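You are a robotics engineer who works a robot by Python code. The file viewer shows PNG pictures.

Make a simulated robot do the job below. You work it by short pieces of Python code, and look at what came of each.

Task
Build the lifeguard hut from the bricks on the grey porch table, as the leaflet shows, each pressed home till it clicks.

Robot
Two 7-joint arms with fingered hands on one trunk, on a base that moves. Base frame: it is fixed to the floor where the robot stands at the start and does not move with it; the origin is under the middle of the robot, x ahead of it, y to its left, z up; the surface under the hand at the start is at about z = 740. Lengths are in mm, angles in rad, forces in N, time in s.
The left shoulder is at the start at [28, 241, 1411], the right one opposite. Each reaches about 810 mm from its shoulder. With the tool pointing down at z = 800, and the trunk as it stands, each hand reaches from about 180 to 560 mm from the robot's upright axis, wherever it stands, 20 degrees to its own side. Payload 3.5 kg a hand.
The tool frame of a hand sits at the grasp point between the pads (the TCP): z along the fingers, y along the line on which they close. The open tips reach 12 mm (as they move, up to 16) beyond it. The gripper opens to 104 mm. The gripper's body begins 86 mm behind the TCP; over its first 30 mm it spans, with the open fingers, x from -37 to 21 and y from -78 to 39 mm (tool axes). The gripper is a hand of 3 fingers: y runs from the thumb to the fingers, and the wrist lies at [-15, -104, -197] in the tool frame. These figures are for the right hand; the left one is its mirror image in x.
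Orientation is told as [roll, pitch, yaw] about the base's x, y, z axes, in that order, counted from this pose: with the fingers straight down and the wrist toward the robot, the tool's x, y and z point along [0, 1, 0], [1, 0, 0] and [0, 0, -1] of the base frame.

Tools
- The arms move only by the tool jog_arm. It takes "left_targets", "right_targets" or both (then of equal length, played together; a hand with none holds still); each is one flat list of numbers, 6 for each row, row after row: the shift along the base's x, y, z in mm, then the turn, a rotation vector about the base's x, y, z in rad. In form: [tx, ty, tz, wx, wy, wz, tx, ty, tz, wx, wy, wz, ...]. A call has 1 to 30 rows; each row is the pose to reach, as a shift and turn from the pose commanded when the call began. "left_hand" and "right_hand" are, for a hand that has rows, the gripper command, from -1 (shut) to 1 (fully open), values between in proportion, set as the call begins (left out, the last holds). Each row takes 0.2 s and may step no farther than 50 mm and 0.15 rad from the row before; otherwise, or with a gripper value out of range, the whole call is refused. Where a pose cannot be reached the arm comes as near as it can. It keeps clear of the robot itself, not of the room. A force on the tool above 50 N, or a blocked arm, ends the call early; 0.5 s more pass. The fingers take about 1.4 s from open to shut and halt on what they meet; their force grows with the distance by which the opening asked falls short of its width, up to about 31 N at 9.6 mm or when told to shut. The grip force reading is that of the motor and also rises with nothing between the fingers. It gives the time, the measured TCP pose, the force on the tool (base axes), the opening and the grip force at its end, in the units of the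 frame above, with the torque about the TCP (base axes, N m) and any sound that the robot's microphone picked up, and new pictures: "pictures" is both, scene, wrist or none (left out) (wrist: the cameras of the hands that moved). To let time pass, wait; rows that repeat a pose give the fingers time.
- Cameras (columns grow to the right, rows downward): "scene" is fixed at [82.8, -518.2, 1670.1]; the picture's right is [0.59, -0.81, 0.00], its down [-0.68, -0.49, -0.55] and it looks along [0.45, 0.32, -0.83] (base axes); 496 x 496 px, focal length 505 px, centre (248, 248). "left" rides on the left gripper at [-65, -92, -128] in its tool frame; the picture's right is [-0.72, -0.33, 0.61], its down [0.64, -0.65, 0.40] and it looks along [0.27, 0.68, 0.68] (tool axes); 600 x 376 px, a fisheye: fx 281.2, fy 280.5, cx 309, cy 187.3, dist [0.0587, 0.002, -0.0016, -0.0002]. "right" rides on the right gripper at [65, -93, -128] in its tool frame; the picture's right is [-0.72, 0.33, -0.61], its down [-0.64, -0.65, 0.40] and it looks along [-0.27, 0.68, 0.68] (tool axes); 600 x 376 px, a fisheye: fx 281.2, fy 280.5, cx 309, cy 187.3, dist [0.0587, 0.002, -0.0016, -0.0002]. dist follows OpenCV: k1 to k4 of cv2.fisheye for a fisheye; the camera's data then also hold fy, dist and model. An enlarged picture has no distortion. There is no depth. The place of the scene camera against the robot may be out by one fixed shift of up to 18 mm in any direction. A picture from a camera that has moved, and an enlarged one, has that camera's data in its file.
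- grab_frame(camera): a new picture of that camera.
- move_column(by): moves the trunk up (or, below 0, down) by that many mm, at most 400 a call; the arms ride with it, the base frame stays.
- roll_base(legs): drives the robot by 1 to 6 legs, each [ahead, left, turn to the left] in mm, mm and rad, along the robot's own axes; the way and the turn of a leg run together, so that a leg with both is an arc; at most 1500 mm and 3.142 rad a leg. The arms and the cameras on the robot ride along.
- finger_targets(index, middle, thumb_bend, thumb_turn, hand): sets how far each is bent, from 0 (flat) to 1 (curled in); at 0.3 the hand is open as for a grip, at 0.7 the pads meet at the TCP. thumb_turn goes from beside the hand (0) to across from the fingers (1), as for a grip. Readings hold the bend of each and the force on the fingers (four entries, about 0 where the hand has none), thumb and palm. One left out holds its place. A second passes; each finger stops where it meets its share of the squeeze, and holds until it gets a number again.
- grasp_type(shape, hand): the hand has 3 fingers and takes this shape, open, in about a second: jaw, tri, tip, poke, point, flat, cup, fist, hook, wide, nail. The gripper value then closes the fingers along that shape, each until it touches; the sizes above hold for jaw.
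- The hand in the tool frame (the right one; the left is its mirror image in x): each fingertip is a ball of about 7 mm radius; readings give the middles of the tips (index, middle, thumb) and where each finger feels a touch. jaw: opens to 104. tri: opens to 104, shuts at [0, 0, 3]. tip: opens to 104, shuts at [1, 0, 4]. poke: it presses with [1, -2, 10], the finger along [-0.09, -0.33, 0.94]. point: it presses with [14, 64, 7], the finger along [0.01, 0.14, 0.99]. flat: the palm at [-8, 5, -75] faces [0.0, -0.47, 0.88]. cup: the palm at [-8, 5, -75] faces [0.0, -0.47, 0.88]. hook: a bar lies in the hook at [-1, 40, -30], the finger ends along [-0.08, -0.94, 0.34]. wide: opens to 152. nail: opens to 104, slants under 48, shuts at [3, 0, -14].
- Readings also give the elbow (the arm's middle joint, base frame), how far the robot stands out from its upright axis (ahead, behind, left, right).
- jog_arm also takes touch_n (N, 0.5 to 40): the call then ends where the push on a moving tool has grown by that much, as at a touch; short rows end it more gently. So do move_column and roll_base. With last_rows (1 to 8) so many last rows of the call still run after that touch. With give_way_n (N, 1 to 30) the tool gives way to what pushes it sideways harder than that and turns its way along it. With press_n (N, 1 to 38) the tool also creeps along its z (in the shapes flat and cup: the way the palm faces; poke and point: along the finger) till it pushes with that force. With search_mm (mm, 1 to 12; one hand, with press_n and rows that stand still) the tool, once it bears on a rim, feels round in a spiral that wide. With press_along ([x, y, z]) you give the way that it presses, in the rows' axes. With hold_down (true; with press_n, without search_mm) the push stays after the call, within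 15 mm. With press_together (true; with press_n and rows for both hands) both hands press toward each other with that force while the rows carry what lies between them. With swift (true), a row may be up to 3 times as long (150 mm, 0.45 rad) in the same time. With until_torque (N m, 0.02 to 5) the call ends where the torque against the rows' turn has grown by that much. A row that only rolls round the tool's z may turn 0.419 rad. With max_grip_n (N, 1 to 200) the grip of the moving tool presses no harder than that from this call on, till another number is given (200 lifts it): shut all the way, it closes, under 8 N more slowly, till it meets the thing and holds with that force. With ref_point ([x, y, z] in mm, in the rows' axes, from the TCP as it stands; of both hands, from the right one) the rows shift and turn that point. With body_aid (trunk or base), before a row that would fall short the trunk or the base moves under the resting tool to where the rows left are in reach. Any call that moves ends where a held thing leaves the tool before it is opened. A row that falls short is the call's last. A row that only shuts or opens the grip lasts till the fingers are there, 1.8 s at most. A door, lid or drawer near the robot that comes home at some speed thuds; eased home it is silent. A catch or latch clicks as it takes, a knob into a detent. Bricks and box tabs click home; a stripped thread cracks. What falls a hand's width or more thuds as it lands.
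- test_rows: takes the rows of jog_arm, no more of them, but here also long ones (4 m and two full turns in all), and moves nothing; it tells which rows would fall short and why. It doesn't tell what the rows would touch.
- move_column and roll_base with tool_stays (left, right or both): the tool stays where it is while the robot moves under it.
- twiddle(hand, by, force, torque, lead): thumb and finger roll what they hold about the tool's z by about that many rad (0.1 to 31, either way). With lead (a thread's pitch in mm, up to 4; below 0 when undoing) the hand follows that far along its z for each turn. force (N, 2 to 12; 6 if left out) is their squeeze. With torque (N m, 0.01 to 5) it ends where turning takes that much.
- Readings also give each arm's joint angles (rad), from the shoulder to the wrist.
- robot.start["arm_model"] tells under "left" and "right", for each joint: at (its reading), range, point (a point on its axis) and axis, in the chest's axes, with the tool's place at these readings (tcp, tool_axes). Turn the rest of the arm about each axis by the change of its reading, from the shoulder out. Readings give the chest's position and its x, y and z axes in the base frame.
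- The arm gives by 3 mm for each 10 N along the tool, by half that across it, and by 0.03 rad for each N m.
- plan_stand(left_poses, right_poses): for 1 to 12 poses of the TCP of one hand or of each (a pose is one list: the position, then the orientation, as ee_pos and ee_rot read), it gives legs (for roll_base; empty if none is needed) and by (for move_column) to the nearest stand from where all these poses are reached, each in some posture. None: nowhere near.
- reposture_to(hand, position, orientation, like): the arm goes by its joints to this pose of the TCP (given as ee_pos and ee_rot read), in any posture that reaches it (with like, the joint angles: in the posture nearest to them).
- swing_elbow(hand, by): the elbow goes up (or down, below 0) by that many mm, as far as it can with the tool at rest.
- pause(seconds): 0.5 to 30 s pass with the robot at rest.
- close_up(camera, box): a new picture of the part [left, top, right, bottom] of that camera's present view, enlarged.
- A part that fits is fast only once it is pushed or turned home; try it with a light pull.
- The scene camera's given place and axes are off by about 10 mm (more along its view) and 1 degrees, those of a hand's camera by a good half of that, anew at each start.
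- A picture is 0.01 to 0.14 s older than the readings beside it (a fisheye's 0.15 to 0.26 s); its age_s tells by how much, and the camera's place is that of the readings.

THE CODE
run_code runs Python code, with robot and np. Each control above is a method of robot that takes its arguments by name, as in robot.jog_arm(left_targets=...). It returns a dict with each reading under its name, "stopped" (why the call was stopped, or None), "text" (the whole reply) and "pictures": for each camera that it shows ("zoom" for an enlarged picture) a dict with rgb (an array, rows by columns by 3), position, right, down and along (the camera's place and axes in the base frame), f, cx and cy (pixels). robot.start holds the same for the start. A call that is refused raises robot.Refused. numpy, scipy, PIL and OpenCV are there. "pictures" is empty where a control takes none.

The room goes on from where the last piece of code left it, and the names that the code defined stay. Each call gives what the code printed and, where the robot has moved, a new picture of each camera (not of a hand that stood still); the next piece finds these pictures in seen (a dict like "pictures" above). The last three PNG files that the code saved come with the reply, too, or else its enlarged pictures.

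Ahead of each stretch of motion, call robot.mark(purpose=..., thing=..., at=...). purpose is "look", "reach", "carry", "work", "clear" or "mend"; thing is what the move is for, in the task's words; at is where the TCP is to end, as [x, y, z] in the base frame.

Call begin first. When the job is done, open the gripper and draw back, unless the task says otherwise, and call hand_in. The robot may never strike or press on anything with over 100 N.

Request:
begin()

```text
The code runs in /workdir/runs/start0.
clock: 0.0
left_ee_pos: [344.2, -37.1, 1057.0]
left_ee_rot: [-0.002, 0.0, 0.001]
left_wrist_force: [0.0, 0.8, 0.3]
left_ft_torque: [0.03, 0.01, 0.0]
left_opening: 103.7
left_finger_force: 0.2
left_shape: jaw
left_bend: [0.3, 0.3, 0.3, 0.97]
left_finger forces: [0.0, 0.0, 0.1, 0.0, 0.1, 0.1]
left_fingertips: [[-5.7, 57.6, 2.8], [10.7, 58.9, 4.5], [-0.3, -58.7, 2.0]]
left_joint angles: [0.26, -0.08, -0.963, 1.958, -0.384, -1.765, 0.836]
left_elbow: [115.9, 195.7, 1121.4]
right_ee_pos: [293.9, -361.4, 992.2]
right_ee_rot: [-0.001, 0.0, 0.001]
right_wrist_force: [0.5, -0.7, 0.1]
right_ft_torque: [0.03, 0.0, 0.05]
right_opening: 103.8
right_finger_force: 0.0
right_shape: jaw
right_bend: [0.3, 0.3, 0.3, 0.97]
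right_finger forces: [0.0, 0.0, 0.0, 0.0, 0.1, 0.0]
right_fingertips: [[6.4, 57.8, 2.9], [-10.8, 59.4, 3.8], [0.6, -58.4, 1.9]]
right_joint angles: [-0.602, 0.695, 0.19, 2.238, 0.463, -0.967, 0.347]
right_elbow: [-83.4, -440.0, 1209.1]
trunk travel left (down, up): [-505.0, 249.0]
robot x, y, heading: [2.6, 0.3, 0.003]
stands out: [421.0, 240.0, 300.0, 510.0]
chest position: [8.3, -0.7, 1410.6]
chest axes: [[0.9998, 0.0, -0.0213], [0.0, 1.0, 0.0], [0.0213, 0.0, 0.9998]]
at 0 s; pictures: scene, right, left
```

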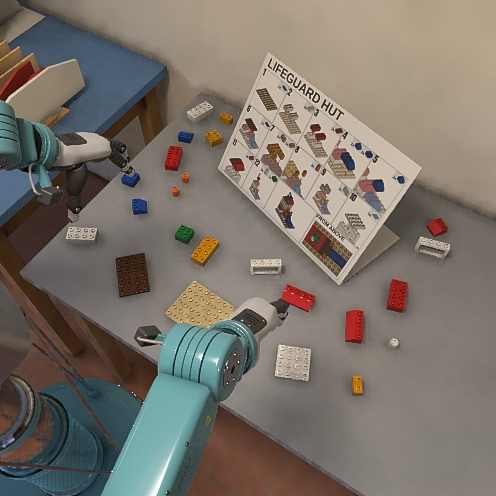

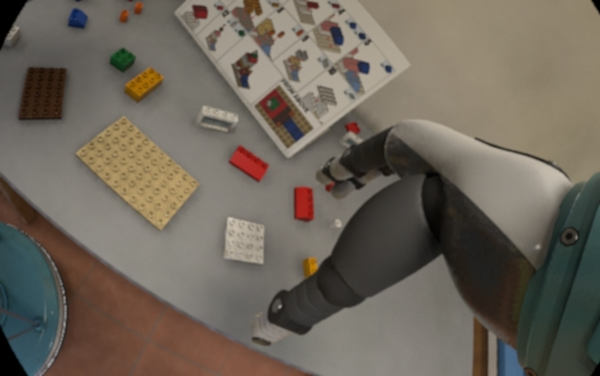

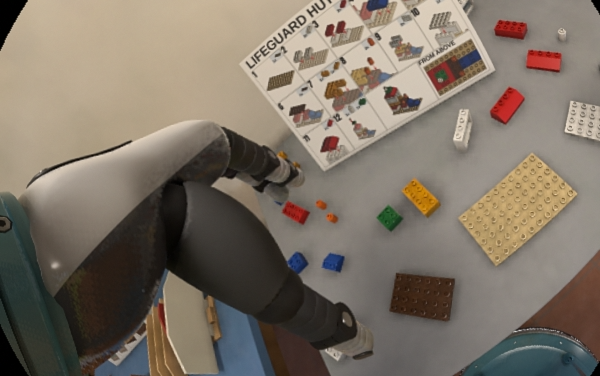

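```python
from PIL import Image
import os
print(robot.start.keys())
print(os.getcwd(), os.listdir('.'))
def sv(p,name):
    Image.fromarray(np.asarray(p['rgb']).astype(np.uint8)).save(name)
r=robot.close_up(camera='scene',box=[210,45,430,290])
print(r.keys()); print(r['text'])
z=r['pictures']['zoom']; print({k:(v if k!='rgb' else v.shape) for k,v in z.items()})
sv(z,'leaf.png')
print({k:(v if k!='rgb' else v.shape) for k,v in robot.start['pictures']['right'].items()})
print(robot.start['arm_model'])
```

```text
dict_keys(['stopped', 'text', 'clock', 'left_ee_pos', 'left_ee_rot', 'left_wrist_force', 'left_ft_torque', 'left_opening', 'left_finger_force', 'left_shape', 'left_bend', 'left_finger forces', 'left_fingertips', 'left_joint angles', 'left_elbow', 'right_ee_pos', 'right_ee_rot', 'right_wrist_force', 'right_ft_torque', 'right_opening', 'right_finger_force', 'right_shape', 'right_bend', 'right_finger forces', 'right_fingertips', 'right_joint angles', 'right_elbow', 'trunk travel left (down, up)', 'robot x, y, heading', 'stands out', 'chest position', 'chest axes', 'pictures', 'arm_model'])
/workdir/runs/start0 ['now.json', '.link', '.new', '.mark', '.shown', 'printed.txt', 'pics']
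dict_keys(['stopped', 'text', '2.02 times; it has an f, cx and cy of its own', 'pictures'])
2.02 times; it has an f, cx and cy of its own
{'position': array([  82.8, -518.2, 1670.1]), 'right': array([ 0.5859, -0.8104,  0.    ]), 'down': array([-0.6764, -0.4889, -0.5509]), 'along': array([ 0.4464,  0.3227, -0.8346]), 'f': 1022.9, 'cx': 102.2, 'cy': 411.0, 'age_s': 0.124, 'rgb': (496, 496, 3)}
{'position': array([ 201.2, -296.8, 1121.2]), 'right': array([ 0.3259, -0.7194,  0.6134]), 'down': array([-0.6531, -0.6405, -0.4042]), 'along': array([ 0.6836, -0.2689, -0.6785]), 'f': 281.2, 'cx': 309.0, 'cy': 187.3, 'fy': 280.5, 'dist': array([ 0.0587,  0.002 , -0.0016, -0.0002]), 'model': 'fisheye', 'age_s': 0.216, 'rgb': (376, 600, 3)}
{'left': {'at': [0.25953, -0.08029, -0.96377, 1.95739, -0.3838, -1.76366, 0.83566], 'range': [[-1.15192, 2.96706], [-0.40143, 2.56563], [-2.56563, 2.56563], [0.03491, 2.51327], [-2.86234, 2.86234], [-2.00713, 2.00713], [-3.00197, 3.00197]], 'point': [[20.0, 173.5, 0.0], [20.0, 240.5, 0.0], [43.1, 233.3, -87.2], [112.5, 192.8, -284.5], [160.6, 117.0, -258.2], [236.0, -20.9, -152.6], [270.1, -20.9, -195.8]], 'axis': [[0.0, -1.0, 0.0], [0.9665, 0.0, 0.2566], [-0.2558, 0.0802, 0.9634], [-0.8056, -0.5686, -0.1666], [-0.3985, 0.7281, -0.5577], [-0.5828, -0.6706, -0.4589], [-0.6186, -0.0001, 0.7857]], 'slides': [False, False, False, False, False, False, False], 'tcp': [344.6, -36.0, -347.6], 'tool_axes': [[0.0, 1.0, 0.0001], [0.9998, 0.0, 0.0212], [0.0212, 0.0001, -0.9998]]}, 'right': {'at': [-0.60284, 0.69412, 0.19076, 2.23821, 0.46234, -0.96761, 0.34784], 'range': [[-1.15192, 2.96706], [-0.40143, 2.56563], [-2.56563, 2.56563], [0.03491, 2.51327], [-2.86234, 2.86234], [-2.00713, 2.00713], [-3.00197, 3.00197]], 'point': [[20.0, -173.5, 0.0], [20.0, -240.5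, 0.0], [-19.4, -298.4, -57.3], [-86.2, -437.6, -204.1], [5.0, -429.6, -223.6], [186.5, -376.3, -217.3], [220.5, -376.3, -260.5]], 'axis': [[0.0, -1.0, 0.0], [-0.8237, 0.0, 0.567], [-0.4358, -0.6396, -0.6332], [0.2, -0.7547, 0.6248], [0.959, 0.2814, 0.033], [0.2685, -0.9398, 0.2113], [0.6186, 0.0001, -0.7857]], 'slides': [False, False, False, False, False, False, False], 'tcp': [295.1, -361.2, -412.3], 'tool_axes': [[-0.0008, 1.0, -0.0005], [0.9998, 0.0008, 0.0211], [0.0211, -0.0005, -0.9998]]}}
at 0 s; pictures: leaf.png
```

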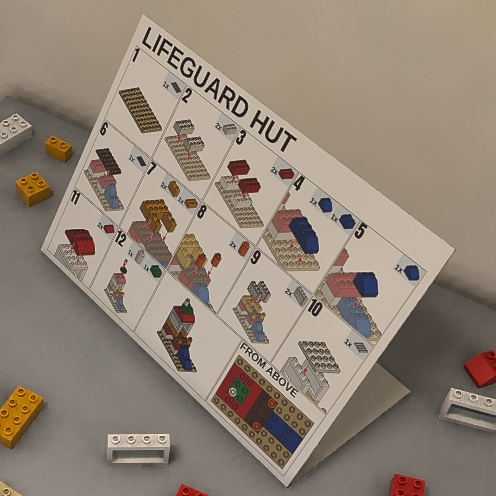

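```python
import cv2
# leaflet corners in scene px (from 2.02 zoom)
def z2s(u,v,z): return (248+(u-z['cx'])*505/z['f'], 248+(v-z['cy'])*505/z['f'])
C=[z2s(*p,z) for p in [(141,15),(454,248),(286,487),(40,248)]]
print(C)
W,H=2100,1500
Hm=cv2.getPerspectiveTransform(np.float32([[0,0],[W,0],[W,H],[0,H]]),np.float32(C))
def mosaic(camera,Hm,W,H,xs,ys,size,f0,c0):
    acc=np.zeros((H,W,3));wt=np.zeros((H,W))
    for x in xs:
        for y in ys:
            zz=robot.close_up(camera=camera,box=[x,y,x+size,y+size])['pictures']['zoom']
            s=zz['f']/f0
            A=np.array([[s,0,zz['cx']-c0[0]*s],[0,s,zz['cy']-c0[1]*s],[0,0,1]])
            im=cv2.warpPerspective(zz['rgb'].astype(np.float32),A@Hm,(W,H),flags=cv2.INTER_CUBIC|cv2.WARP_INVERSE_MAP)
            h,w=zz['rgb'].shape[:2]
            m=np.zeros((h,w),np.float32);m[4:-4,4:-4]=1
            m=cv2.distanceTransform(m.astype(np.uint8),cv2.DIST_L2,3)
            m=cv2.warpPerspective(m,A@Hm,(W,H),flags=cv2.INTER_LINEAR|cv2.WARP_INVERSE_MAP)
            acc+=im*m[...,None];wt+=m
    return np.clip(acc/np.maximum(wt,1e-6)[...,None],0,255).astype(np.uint8)
leaf=mosaic('scene',Hm,W,H,[210,280,350],[45,100,155,210],82,505,(248,248))
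np.save('leaf.npy',leaf)
Image.fromarray(leaf).save('leaf_rect.png')
```

```text
[(267.1553426532408, 52.49701828135693), (421.68168931469353, 167.52781308045752), (338.74103040375405, 285.52077426923455), (217.29220842702122, 167.52781308045752)]
at 0 s; pictures: none, as the robot has not moved
```

View /workdir/runs/start0/leaf_rect.png

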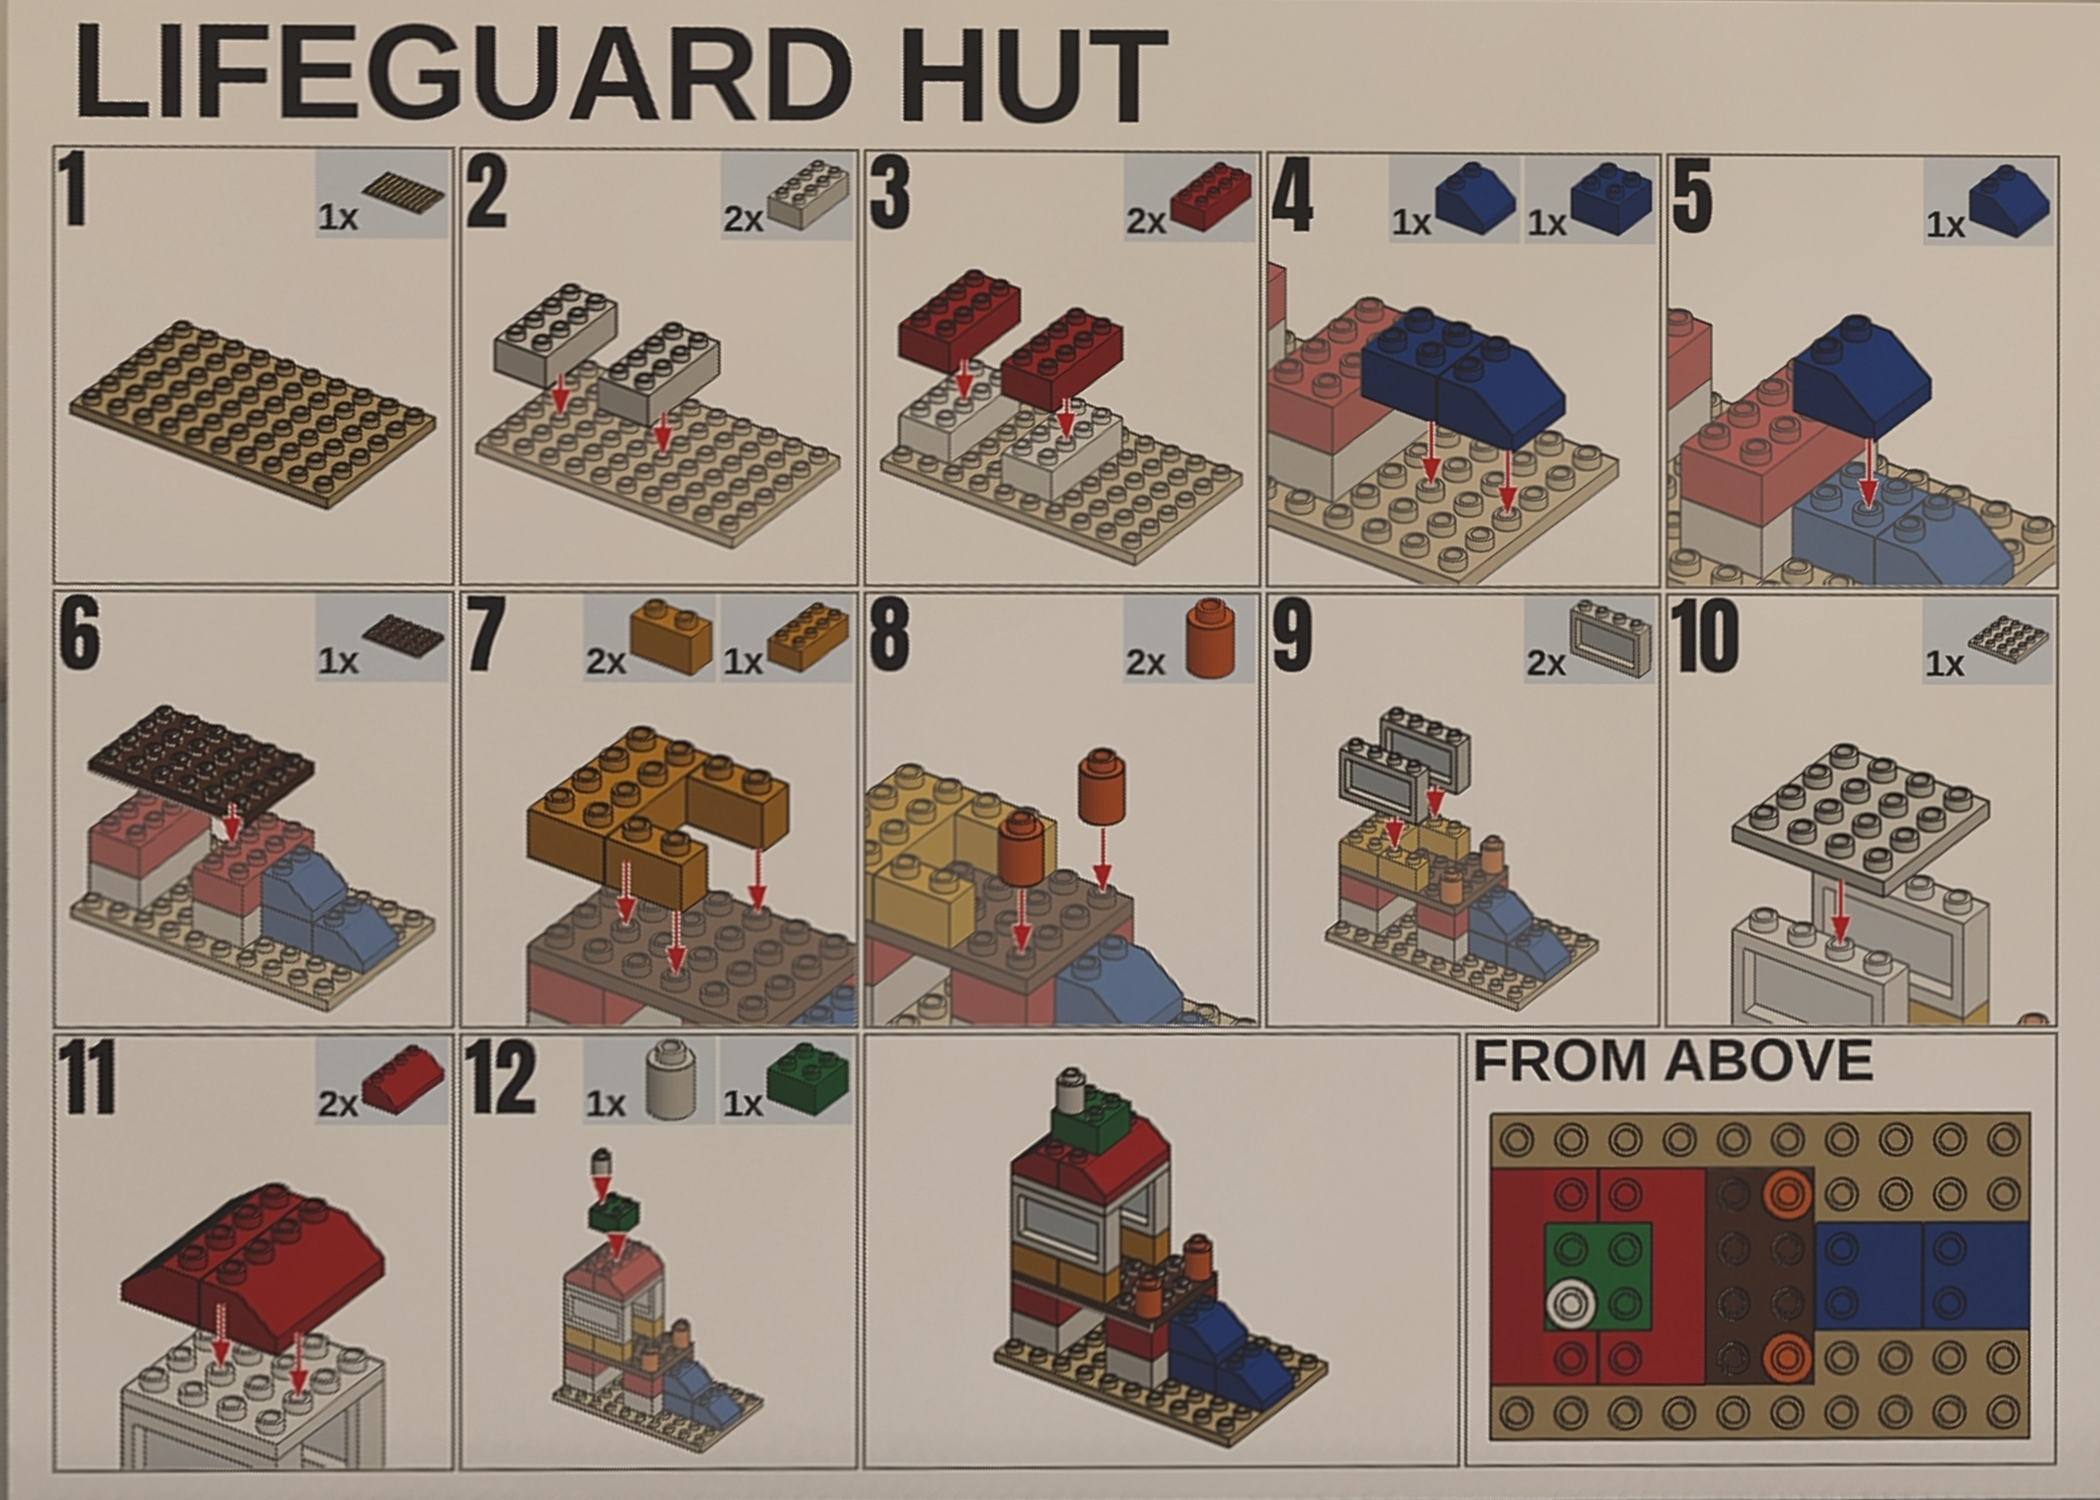

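```python
Image.fromarray(leaf[140:1030,450:1270]).resize((1640,1780),Image.LANCZOS).save('l1.png')
# table mosaic in scene camera frame, 4x
S=4
Ht=np.array([[1/S,0,40],[0,1/S,80],[0,0,1.]])
tab=mosaic('scene',Ht,430*S,340*S,[40,110,180,250,320,390],[80,145,210,275,340],82,505,(248,248))
Image.fromarray(tab).save('tab.png')
```

```text
at 0 s; pictures: l1.png, tab.png
```

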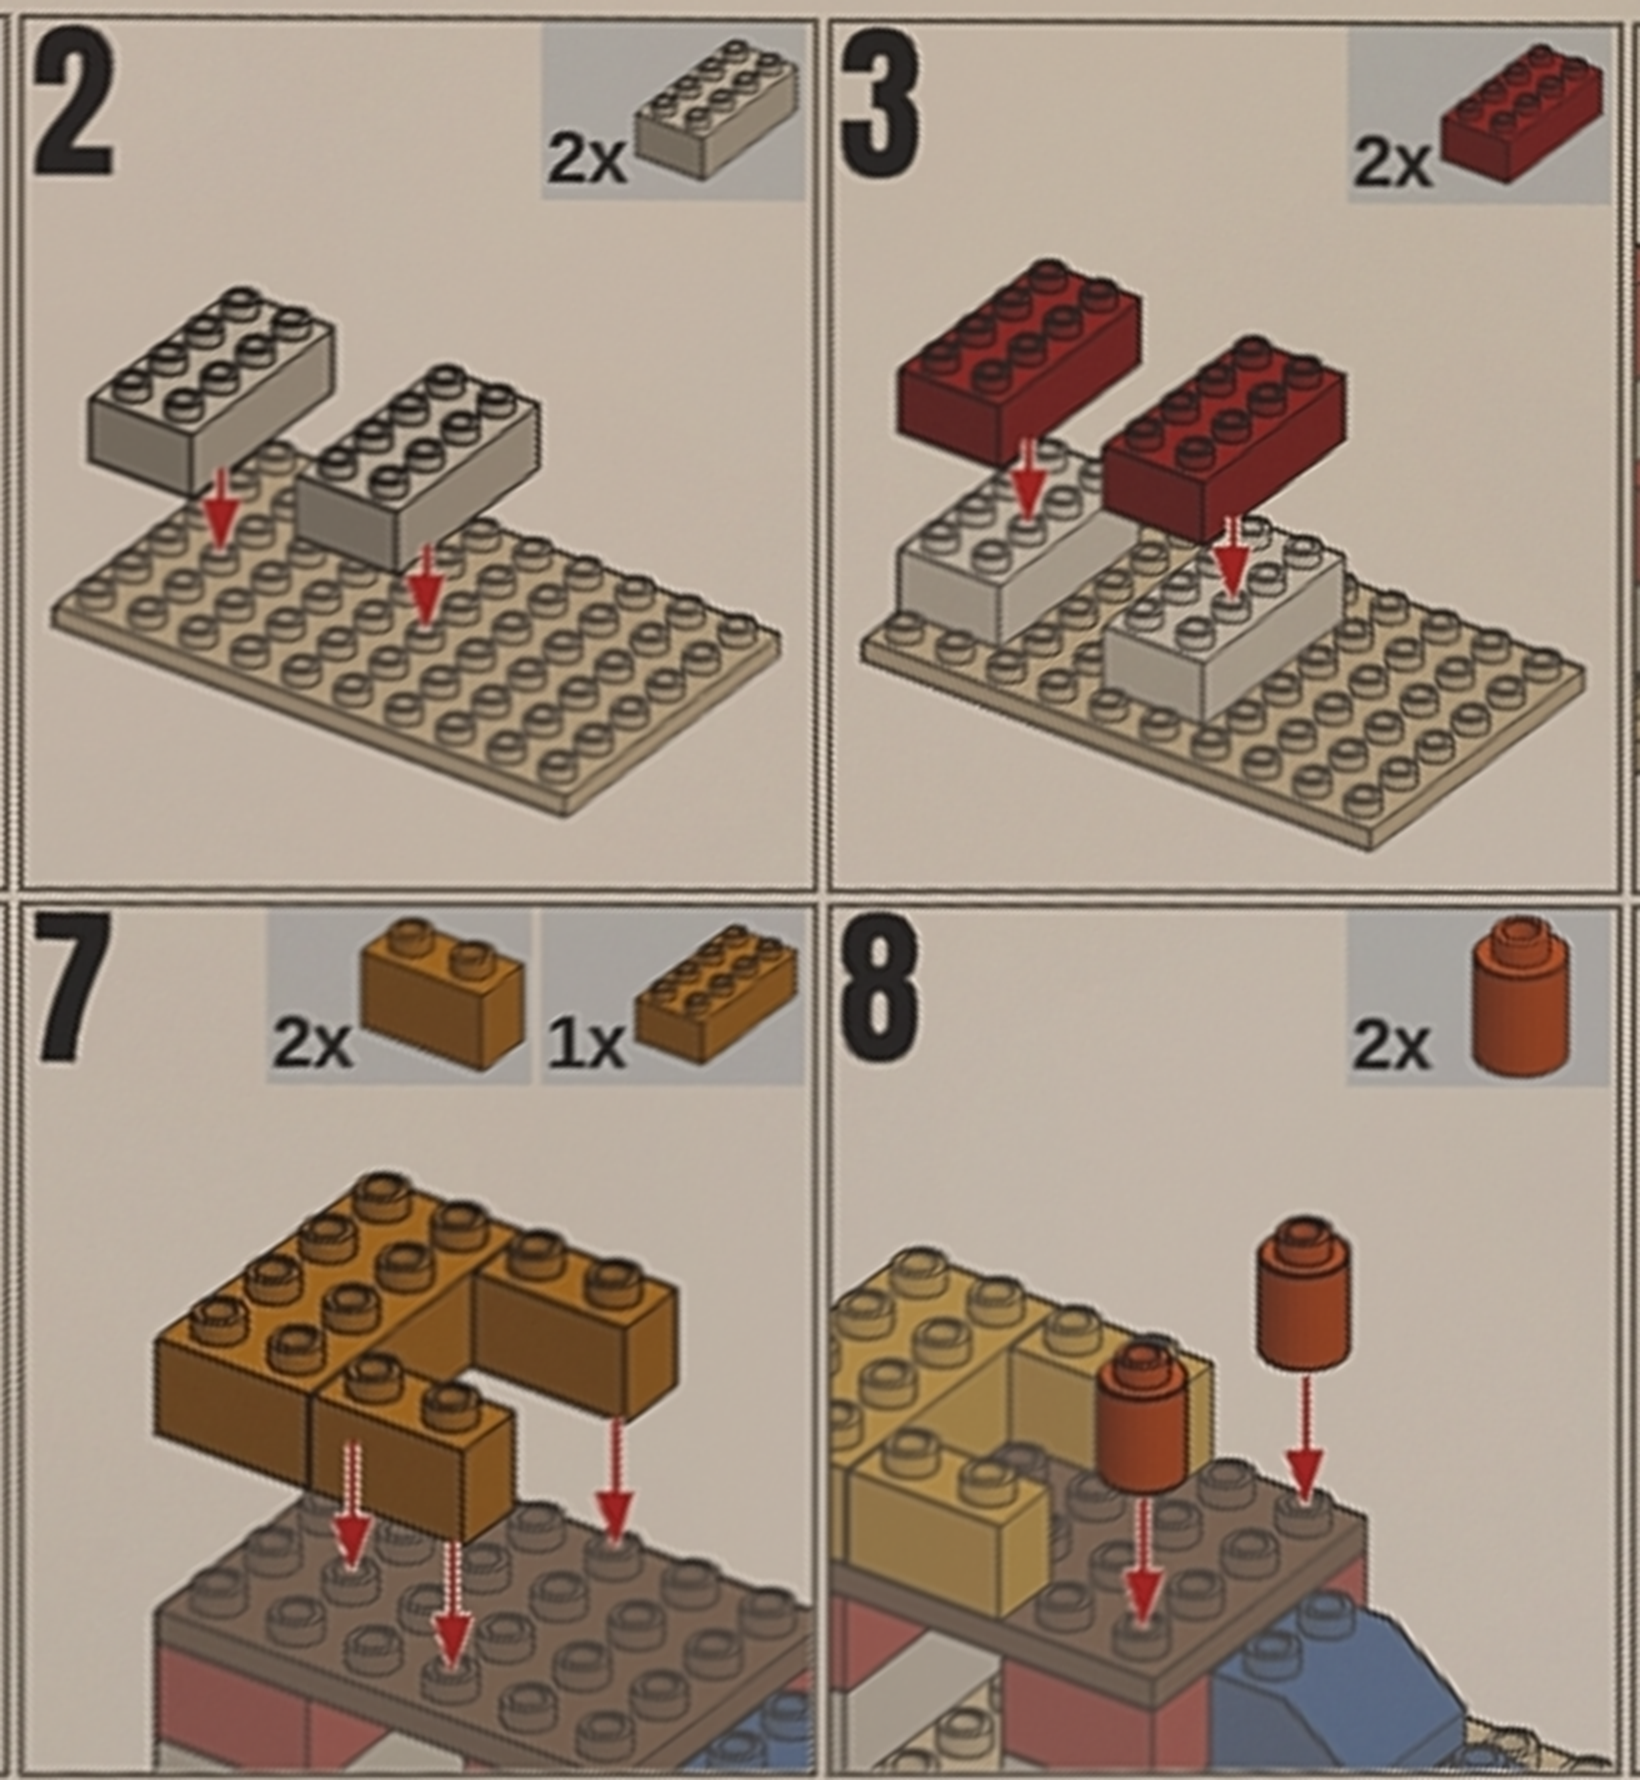

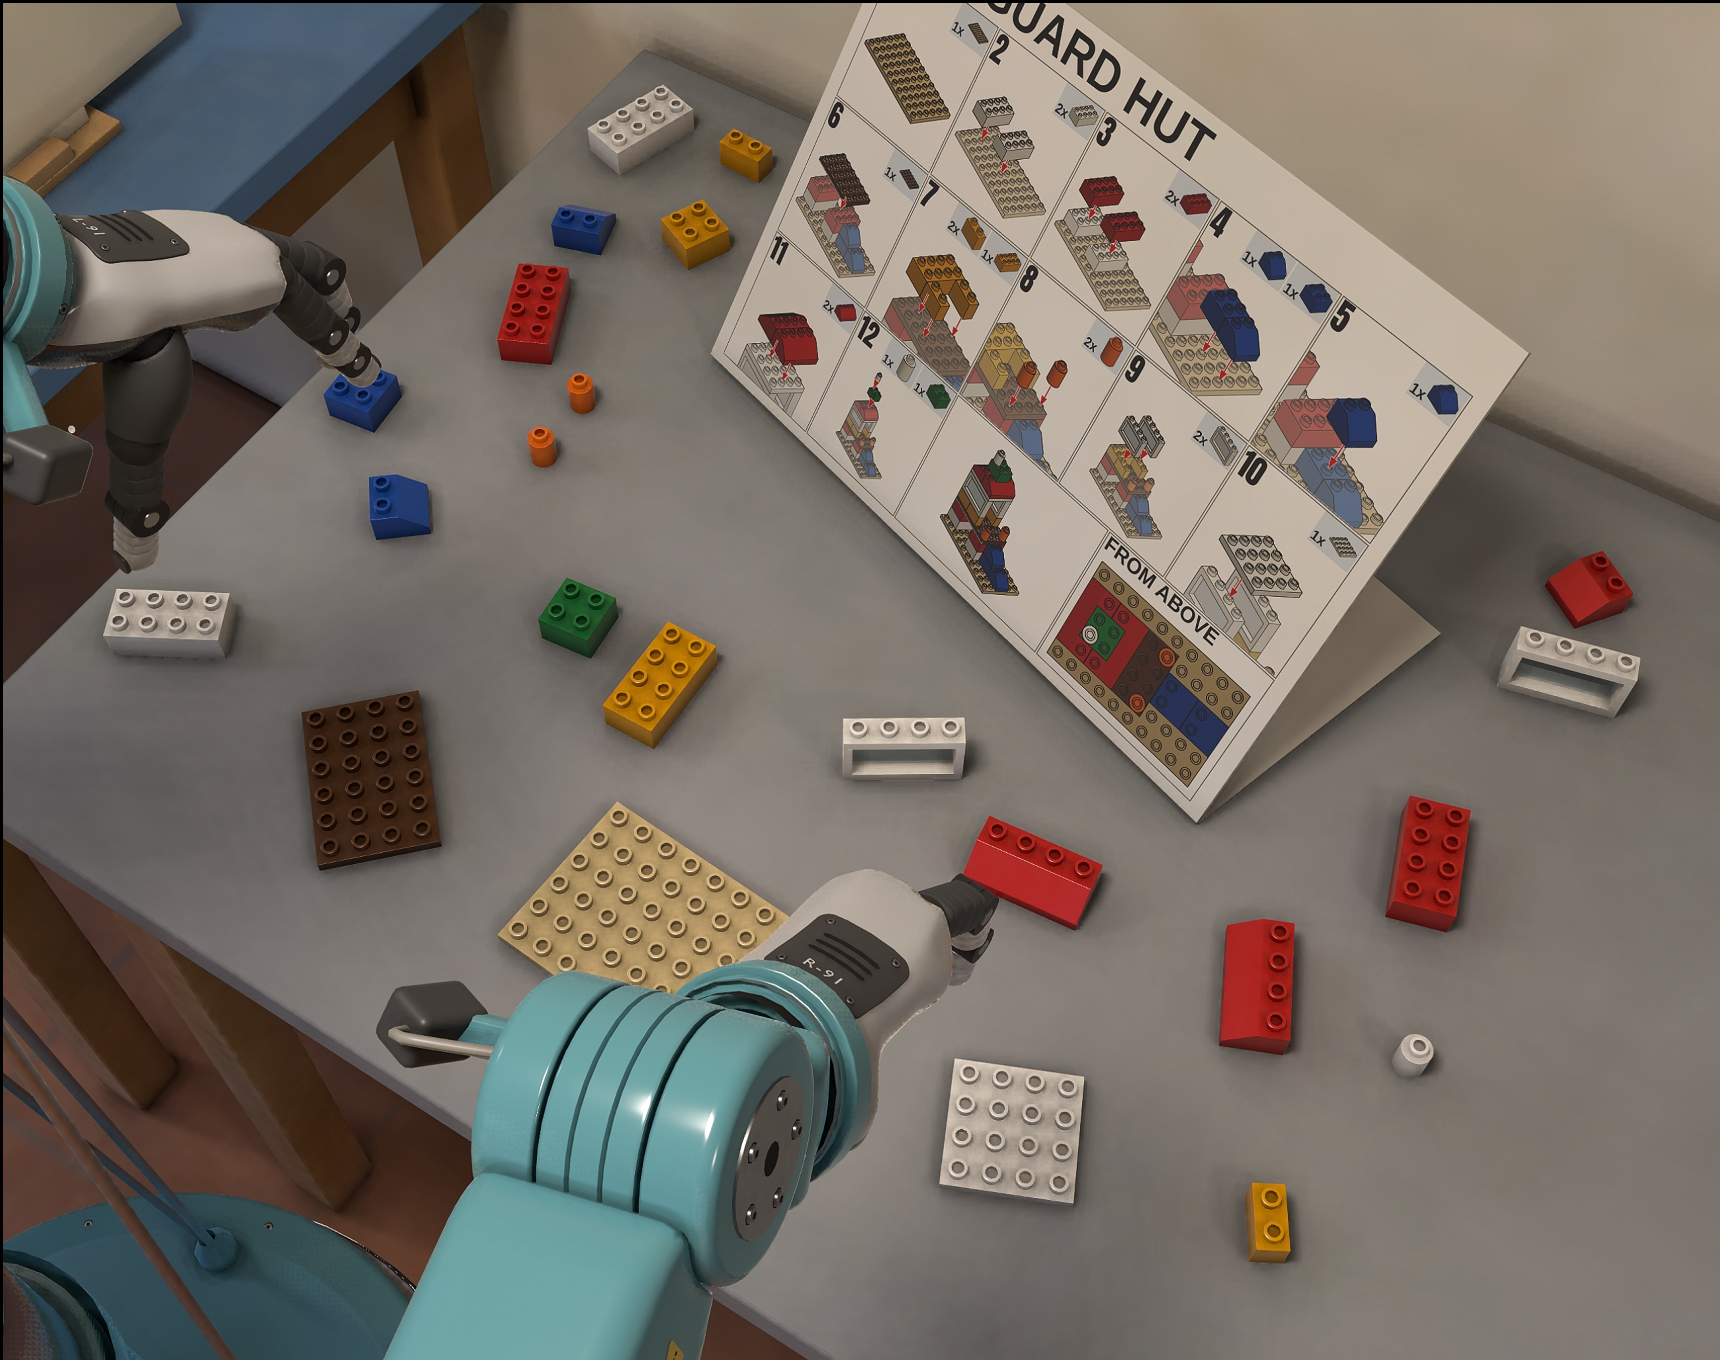

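View /workdir/runs/start0/tab.png

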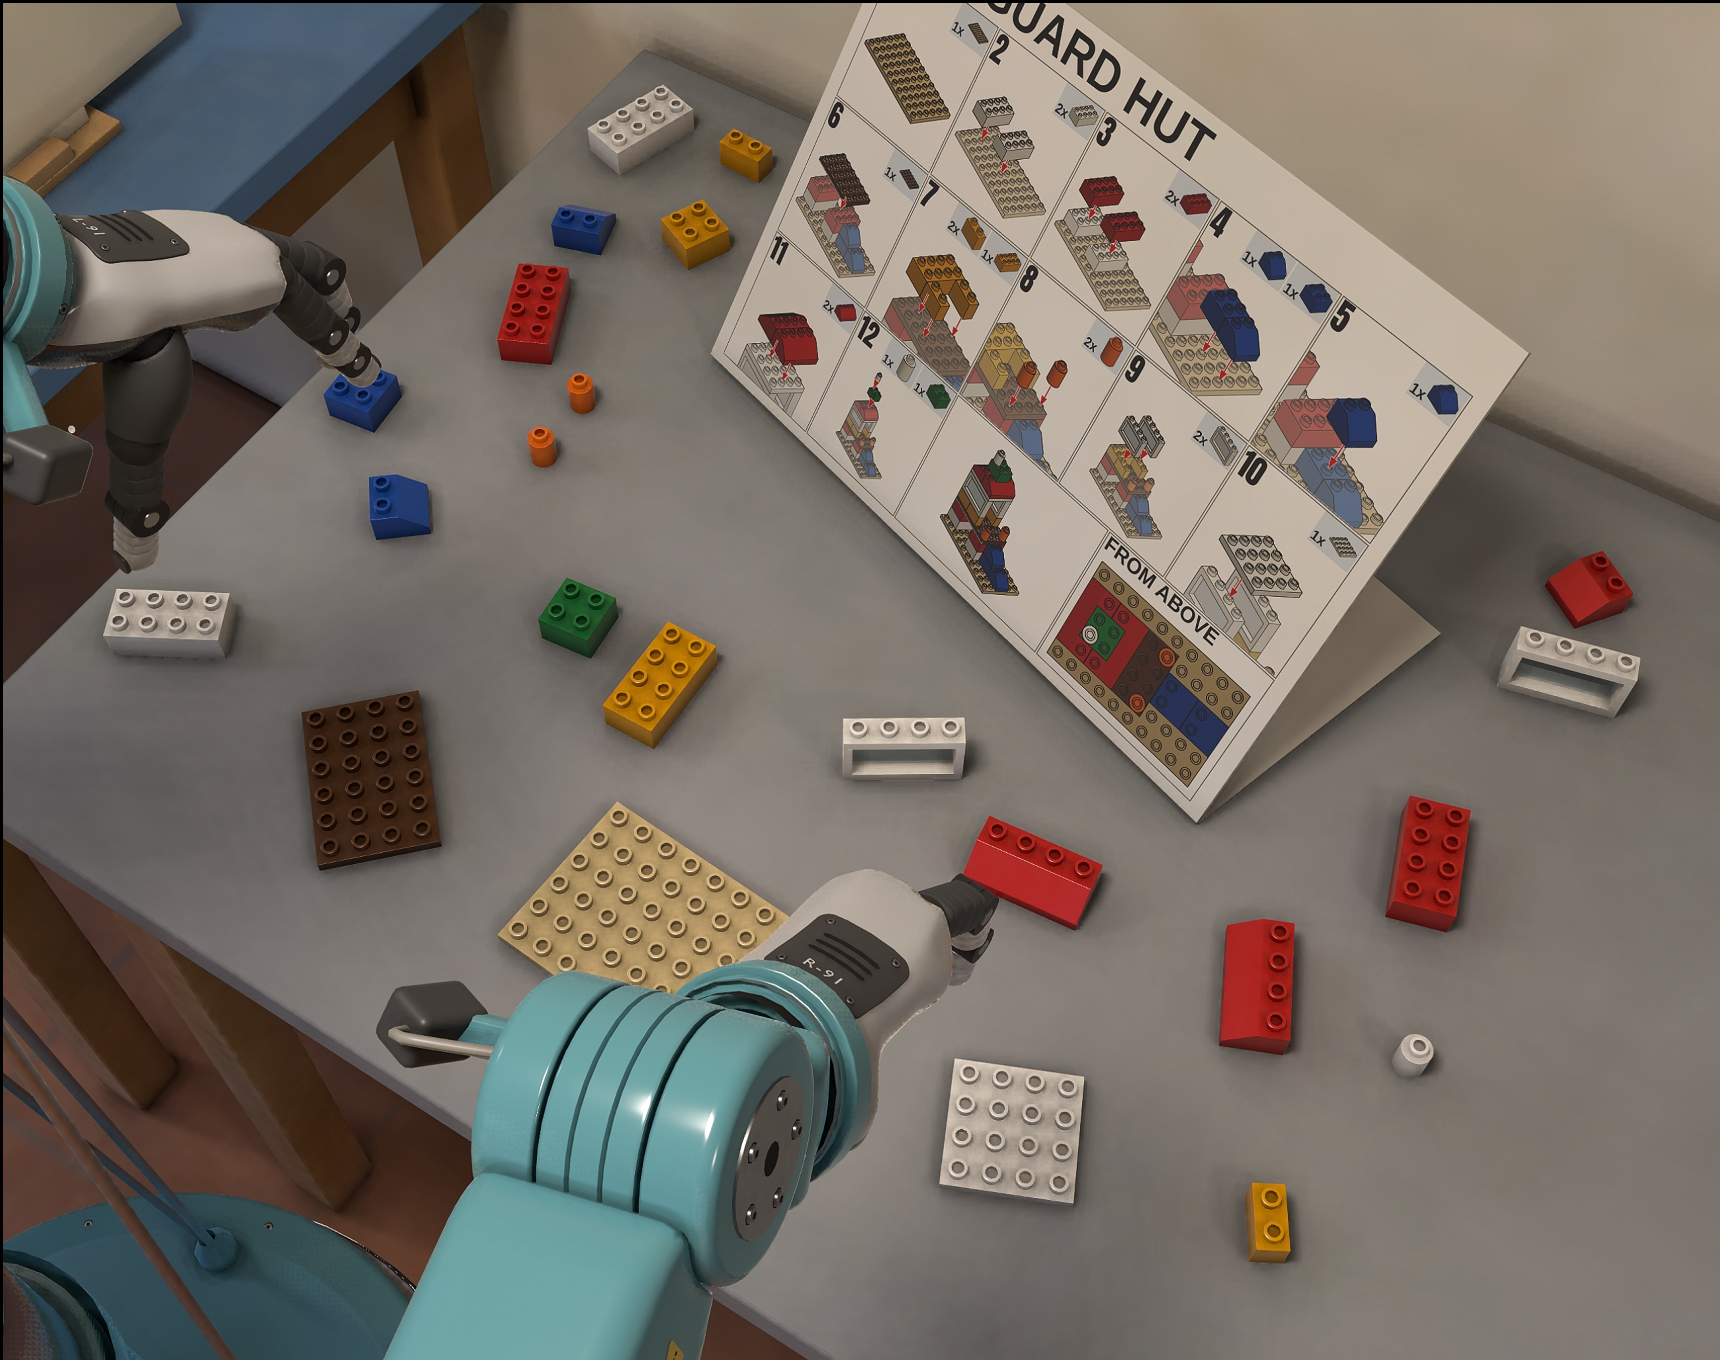

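View /workdir/runs/start0/l1.png

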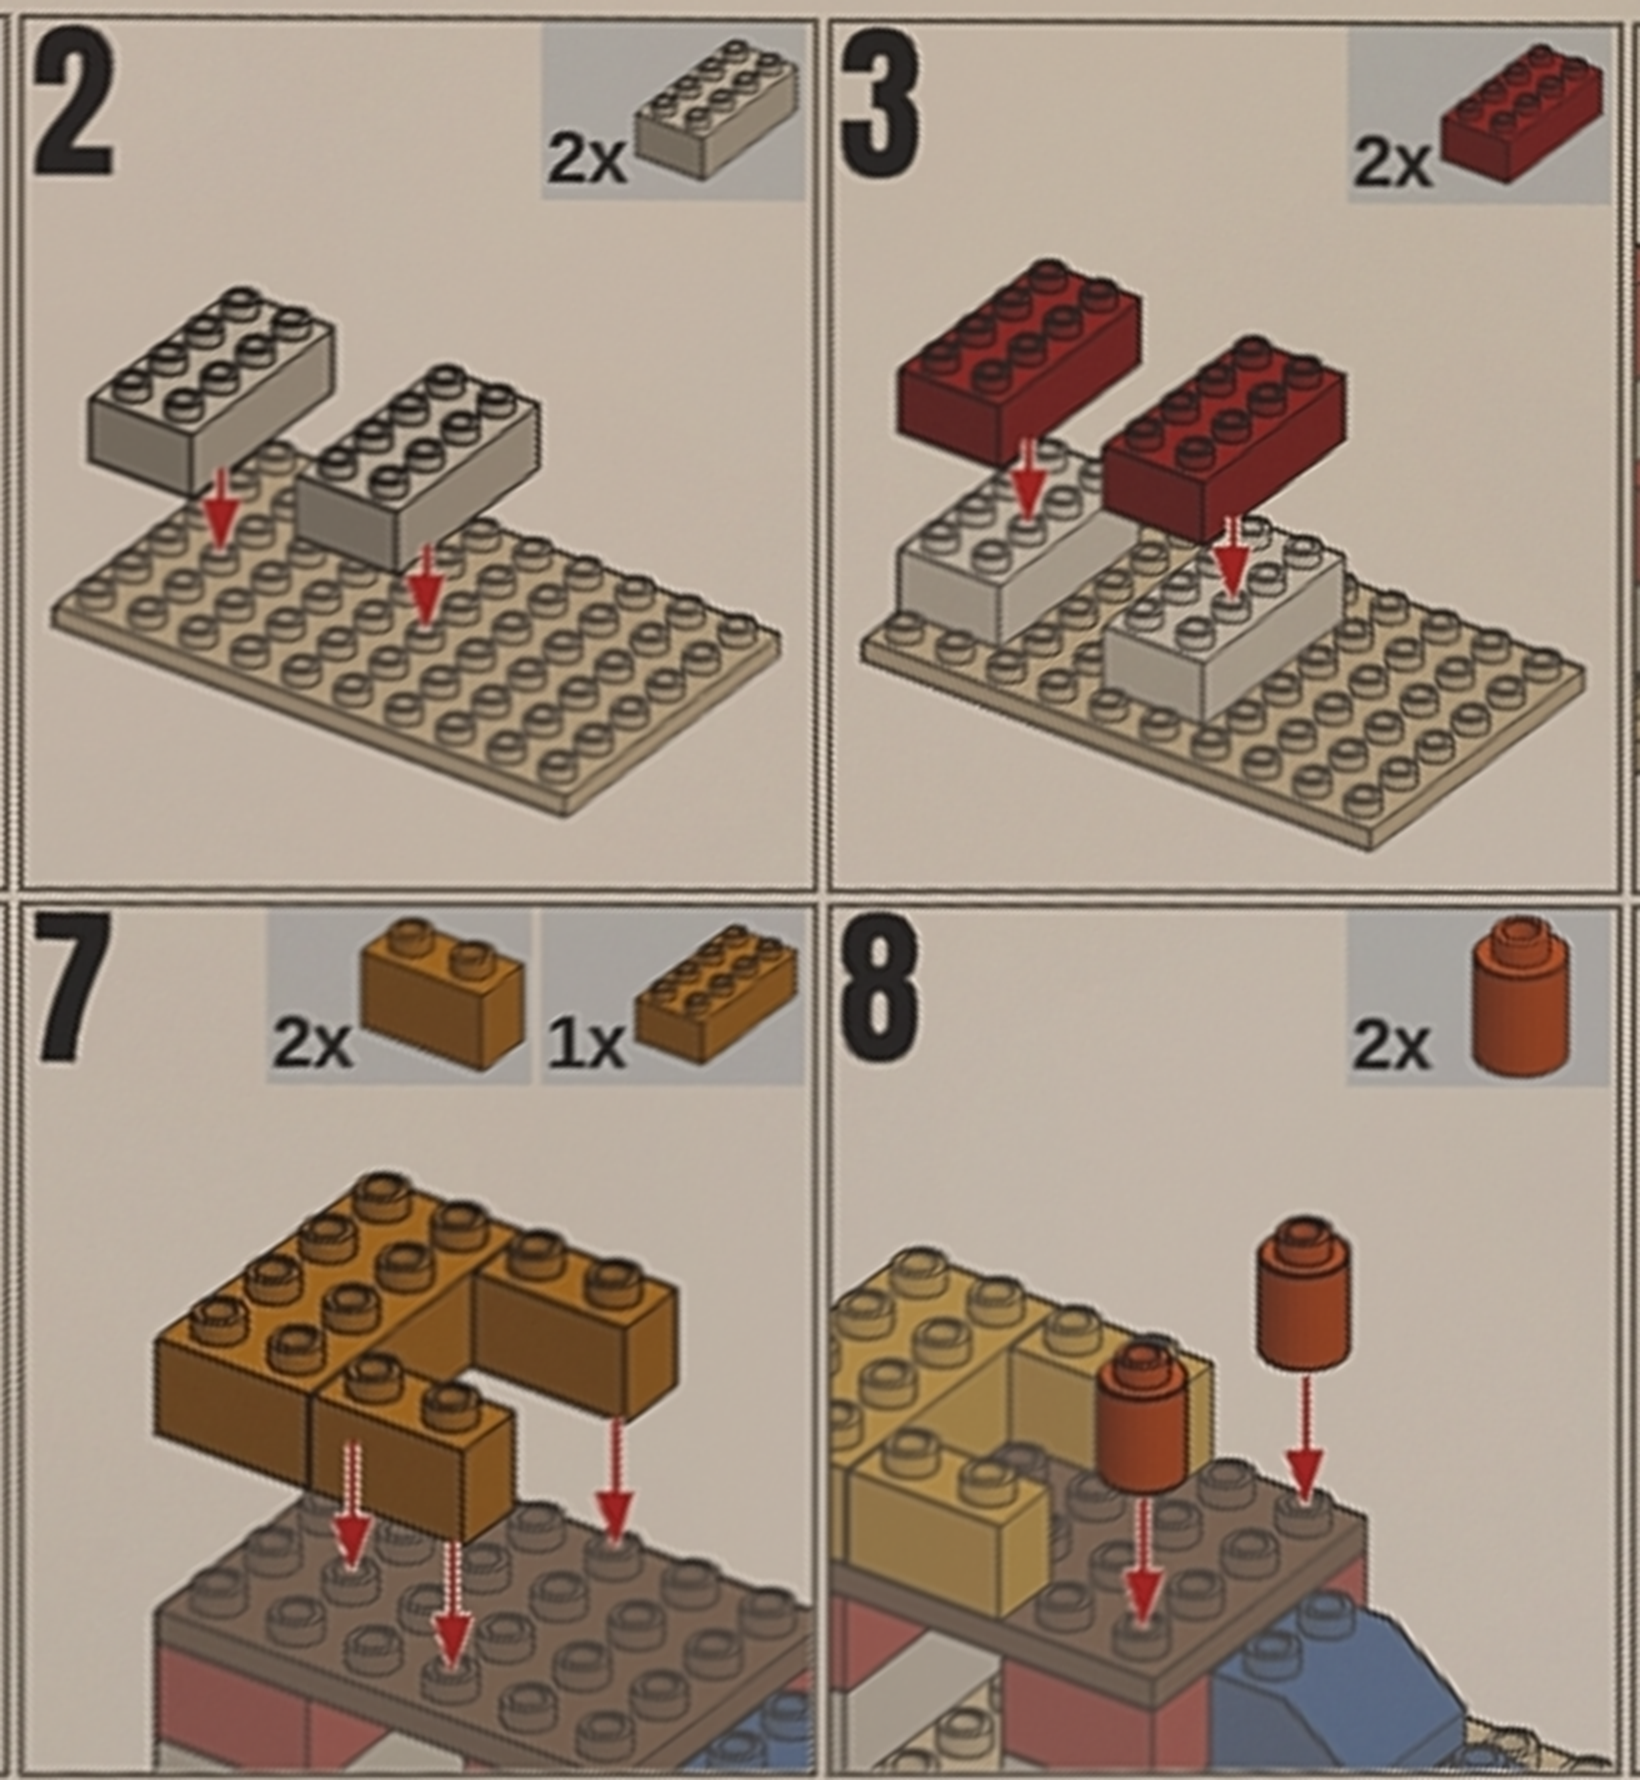

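```python
np.set_printoptions(precision=2,suppress=True,linewidth=160)
sc=robot.start['pictures']['scene']
def ray(cam,u,v):
    d=cam['along']+cam['right']*(u-cam['cx'])/cam['f']+cam['down']*(v-cam['cy'])/cam['f']
    return d/np.linalg.norm(d)
def onz(cam,u,v,z):
    d=ray(cam,u,v);p=cam['position'];return p+d*(z-p[2])/d[2]
def T(u,v,z): return onz(sc,40+u/4,80+v/4,z)
studs={
'base':([(618,817),(765,913),(518,929)],740+11),
'white1':([(125,597),(211,601),(206,624),(119,621)],764),
'white2':([(603,124),(660,92),(675,105),(618,137)],764),
'red1':([(527,270),(511,327),(537,329),(553,271)],764),
'red2':([(1424,807),(1412,888),(1443,896),(1454,815)],764),
'blue22':([(342,386),(363,394)],764),
'bslope1':([(382,483),(382,504)],764),
'bslope2':([(566,215),(590,218)],764),
'brown':([(315,718),(404,701),(422,828),(329,847)],751),
'yel24':([(672,634),(621,698),(647,711),(696,646)],764),
'yel12a':([(736,135),(757,146)],764),
'yel12b':([(1271,1196),(1273,1231)],764),
'or1':([(580,378)],764),'or2':([(541,433)],764),
'win1':([(858,727),(950,726)],783),'win2':([(1536,637),(1627,661)],783),
'wplate':([(968,1073),(1068,1086),(1058,1183),(958,1168)],751),
'rs1':([(997,829),(1084,867)],764),'rs2':([(1279,931),(1275,1021)],764),
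'green':([(571,587),(595,598),(581,621),(557,610)],764),
'wround':([(1419,1045)],764),
'yel22':([(677,217),(699,207),(711,222),(688,232)],764),
'rs22':([(1600,561),(1615,583)],764)}
for k,(pts,zz) in studs.items():
    P=np.array([T(u,v,zz) for u,v in pts])
    s=''
    if len(P)>1:
        d=P[1]-P[0]; s='len %.1f ang %.1f'%(np.linalg.norm(d),np.degrees(np.arctan2(d[1],d[0])))
    print(k,P.mean(0),s)
for n,p in dict(leafBL=(711,355),leafBR=(1198,823),leafback=(1440,633),tabcornerfar=(645,50),edge1=(0,680),edge2=(5,828),edge3=(470,1140),edge4=(800,1355),wall=(1719,520)).items(): print(n,T(*p,740))
print(robot.start['pictures']['left']['position'])
```

```text
base [ 409.59 -157.33  751.  ] len 95.3 ang -89.7
white1 [385.94 151.9  764.  ] len 47.9 ang -57.4
white2 [848.85 191.82 764.  ] len 47.4 ang -13.3
red1 [681.54 140.98 764.  ] len 47.9 ang -151.0
red2 [ 658.02 -478.9   764.  ] len 48.6 ang -160.3
blue22 [563.24 179.16 764.  ] len 14.6 ang -79.4
bslope1 [515.95 111.64 764.  ] len 15.4 ang -137.1
bslope2 [752.64 163.78 764.  ] len 15.6 ang -64.0
brown [379.48  -1.31 751.  ] len 47.8 ang -41.0
yel24 [513.12 -92.61 764.  ] len 48.5 ang -175.7
yel12a [870.34 119.68 764.  ] len 17.3 ang -90.9
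yel12b [ 445.14 -504.06  764.  ] len 16.3 ang -147.8
or1 [649.35  76.11 764.  ] 
or2 [603.32  67.28 764.  ] 
win1 [ 551.73 -225.12  783.  ] len 47.6 ang -53.4
win2 [ 801.76 -488.39  783.  ] len 47.6 ang -72.9
wplate [ 415.18 -383.85  751.  ] len 48.2 ang -62.0
rs1 [ 542.66 -316.29  764.  ] len 48.2 ang -81.1
rs2 [ 550.89 -448.19  764.  ] len 48.6 ang -153.3
green [521.35 -27.65 764.  ] len 15.6 ang -82.6
wround [ 558.69 -520.99  764.  ] 
yel22 [793.36 102.96 764.  ] len 16.2 ang -20.8
rs22 [ 873.68 -477.83  764.  ] len 16.0 ang -125.4
leafBL [726.    38.58 740.  ]
leafBR [ 615.91 -370.12  740.  ]
leafback [ 800.38 -418.46  740.  ]
tabcornerfar [922.39 248.36 740.  ]
edge1 [307.93 209.13 740.  ]
edge2 [246.6  135.59 740.  ]
edge3 [ 261.49 -175.38  740.  ]
edge4 [ 272.83 -363.    740.  ]
wall [ 967.42 -513.72  740.  ]
[ 250.7 -100.6 1186.4]
at 0 s; pictures: none, as the robot has not moved
```

```python
def ps(hand,poses):
    try:
        r=robot.plan_stand(**{hand+'_poses':[[float(p[0]),float(p[1]),float(p[2]),0,0,float(np.radians(p[3]))] for p in poses]})
        return {k:v for k,v in r.items() if k not in('pictures','stopped')}
    except robot.Refused as e: return str(e)
print(ps('left',[(386,152,757,-57)]))
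for nm,h,p in [('place0','left',[(409,-140,765,0)]),('place0','right',[(409,-205,765,0)]),('place-90','left',[(409,-140,765,-90)]),('white2','left',[(849,192,757,-13)]),('y12a','left',[(870,120,757,0)]),('win2','right',[(802,-488,780,17)]),('bs2','left',[(753,164,757,-64)]),('bs2','right',[(753,164,757,116)]),('p180','left',[(409,-230,780,180)]),('p180','right',[(409,-230,780,180)]),('rs1','right',[(543,-316,757,-81)]),('rs1','left',[(543,-316,757,-81)])]:
    print(nm,h,ps(h,p).get('text'))
```

```text
{'text': 'legs: []\nby: -100.0', 'legs': [], 'by': -100.0}
place0 left legs: []
by: -300.0
place0 right legs: []
by: -100.0
place-90 left legs: []
by: -300.0
white2 left legs: [[150.0, -150.0, 0.0], [0.0, 0.0, -0.524]]
by: -300.0
y12a left legs: [[150.0, -150.0, 0.0], [0.0, 0.0, -0.524]]
by: -300.0
win2 right legs: [[150.0, -150.0, 0.0], [0.0, 0.0, 0.262]]
by: -300.0
bs2 left legs: [[150.0, -150.0, 0.0], [0.0, 0.0, -0.524]]
by: -300.0
bs2 right legs: [[150.0, -150.0, 0.0], [0.0, 0.0, 1.571]]
by: -300.0
p180 left legs: [[150.0, -150.0, 0.0]]
by: -300.0
p180 right legs: []
by: -300.0
rs1 right legs: []
by: -300.0
rs1 left legs: [[150.0, -150.0, 0.0]]
by: -300.0
at 0 s; pictures: scene
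```

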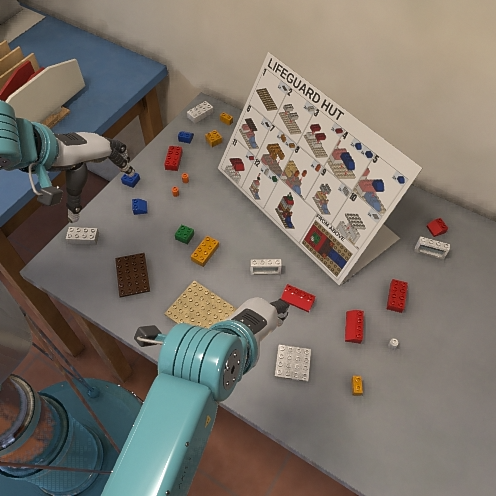

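```python
r=robot.close_up(camera='scene',box=[0,246,250,496]); zb=r['pictures']['zoom']
r=robot.close_up(camera='left',box=[300,150,600,376]); zl=r['pictures']['zoom']; print(r['text'],zl['rgb'].shape,{k:v for k,v in zl.items() if k!='rgb'})
r=robot.close_up(camera='right',box=[0,150,300,376]); zr=r['pictures']['zoom']; print(zr['rgb'].shape,{k:v for k,v in zr.items() if k!='rgb'})
```

```text
0.91 times; it has an f, cx and cy of its own (600, 600, 3) {'position': array([ 250.7, -100.6, 1186.4]), 'right': array([-0.33, -0.72, -0.61]), 'down': array([-0.65,  0.64, -0.4 ]), 'along': array([ 0.68,  0.27, -0.68]), 'f': 256.7, 'cx': 49.4, 'cy': 49.4, 'age_s': 0.186}
(600, 600, 3) {'position': array([ 201.2, -296.8, 1121.2]), 'right': array([ 0.33, -0.72,  0.61]), 'down': array([-0.65, -0.64, -0.4 ]), 'along': array([ 0.68, -0.27, -0.68]), 'f': 255.4, 'cx': 547.4, 'cy': 52.2, 'age_s': 0.216}
at 0 s; pictures: 059_zoom.png, 060_zoom.png, 061_zoom.png
```

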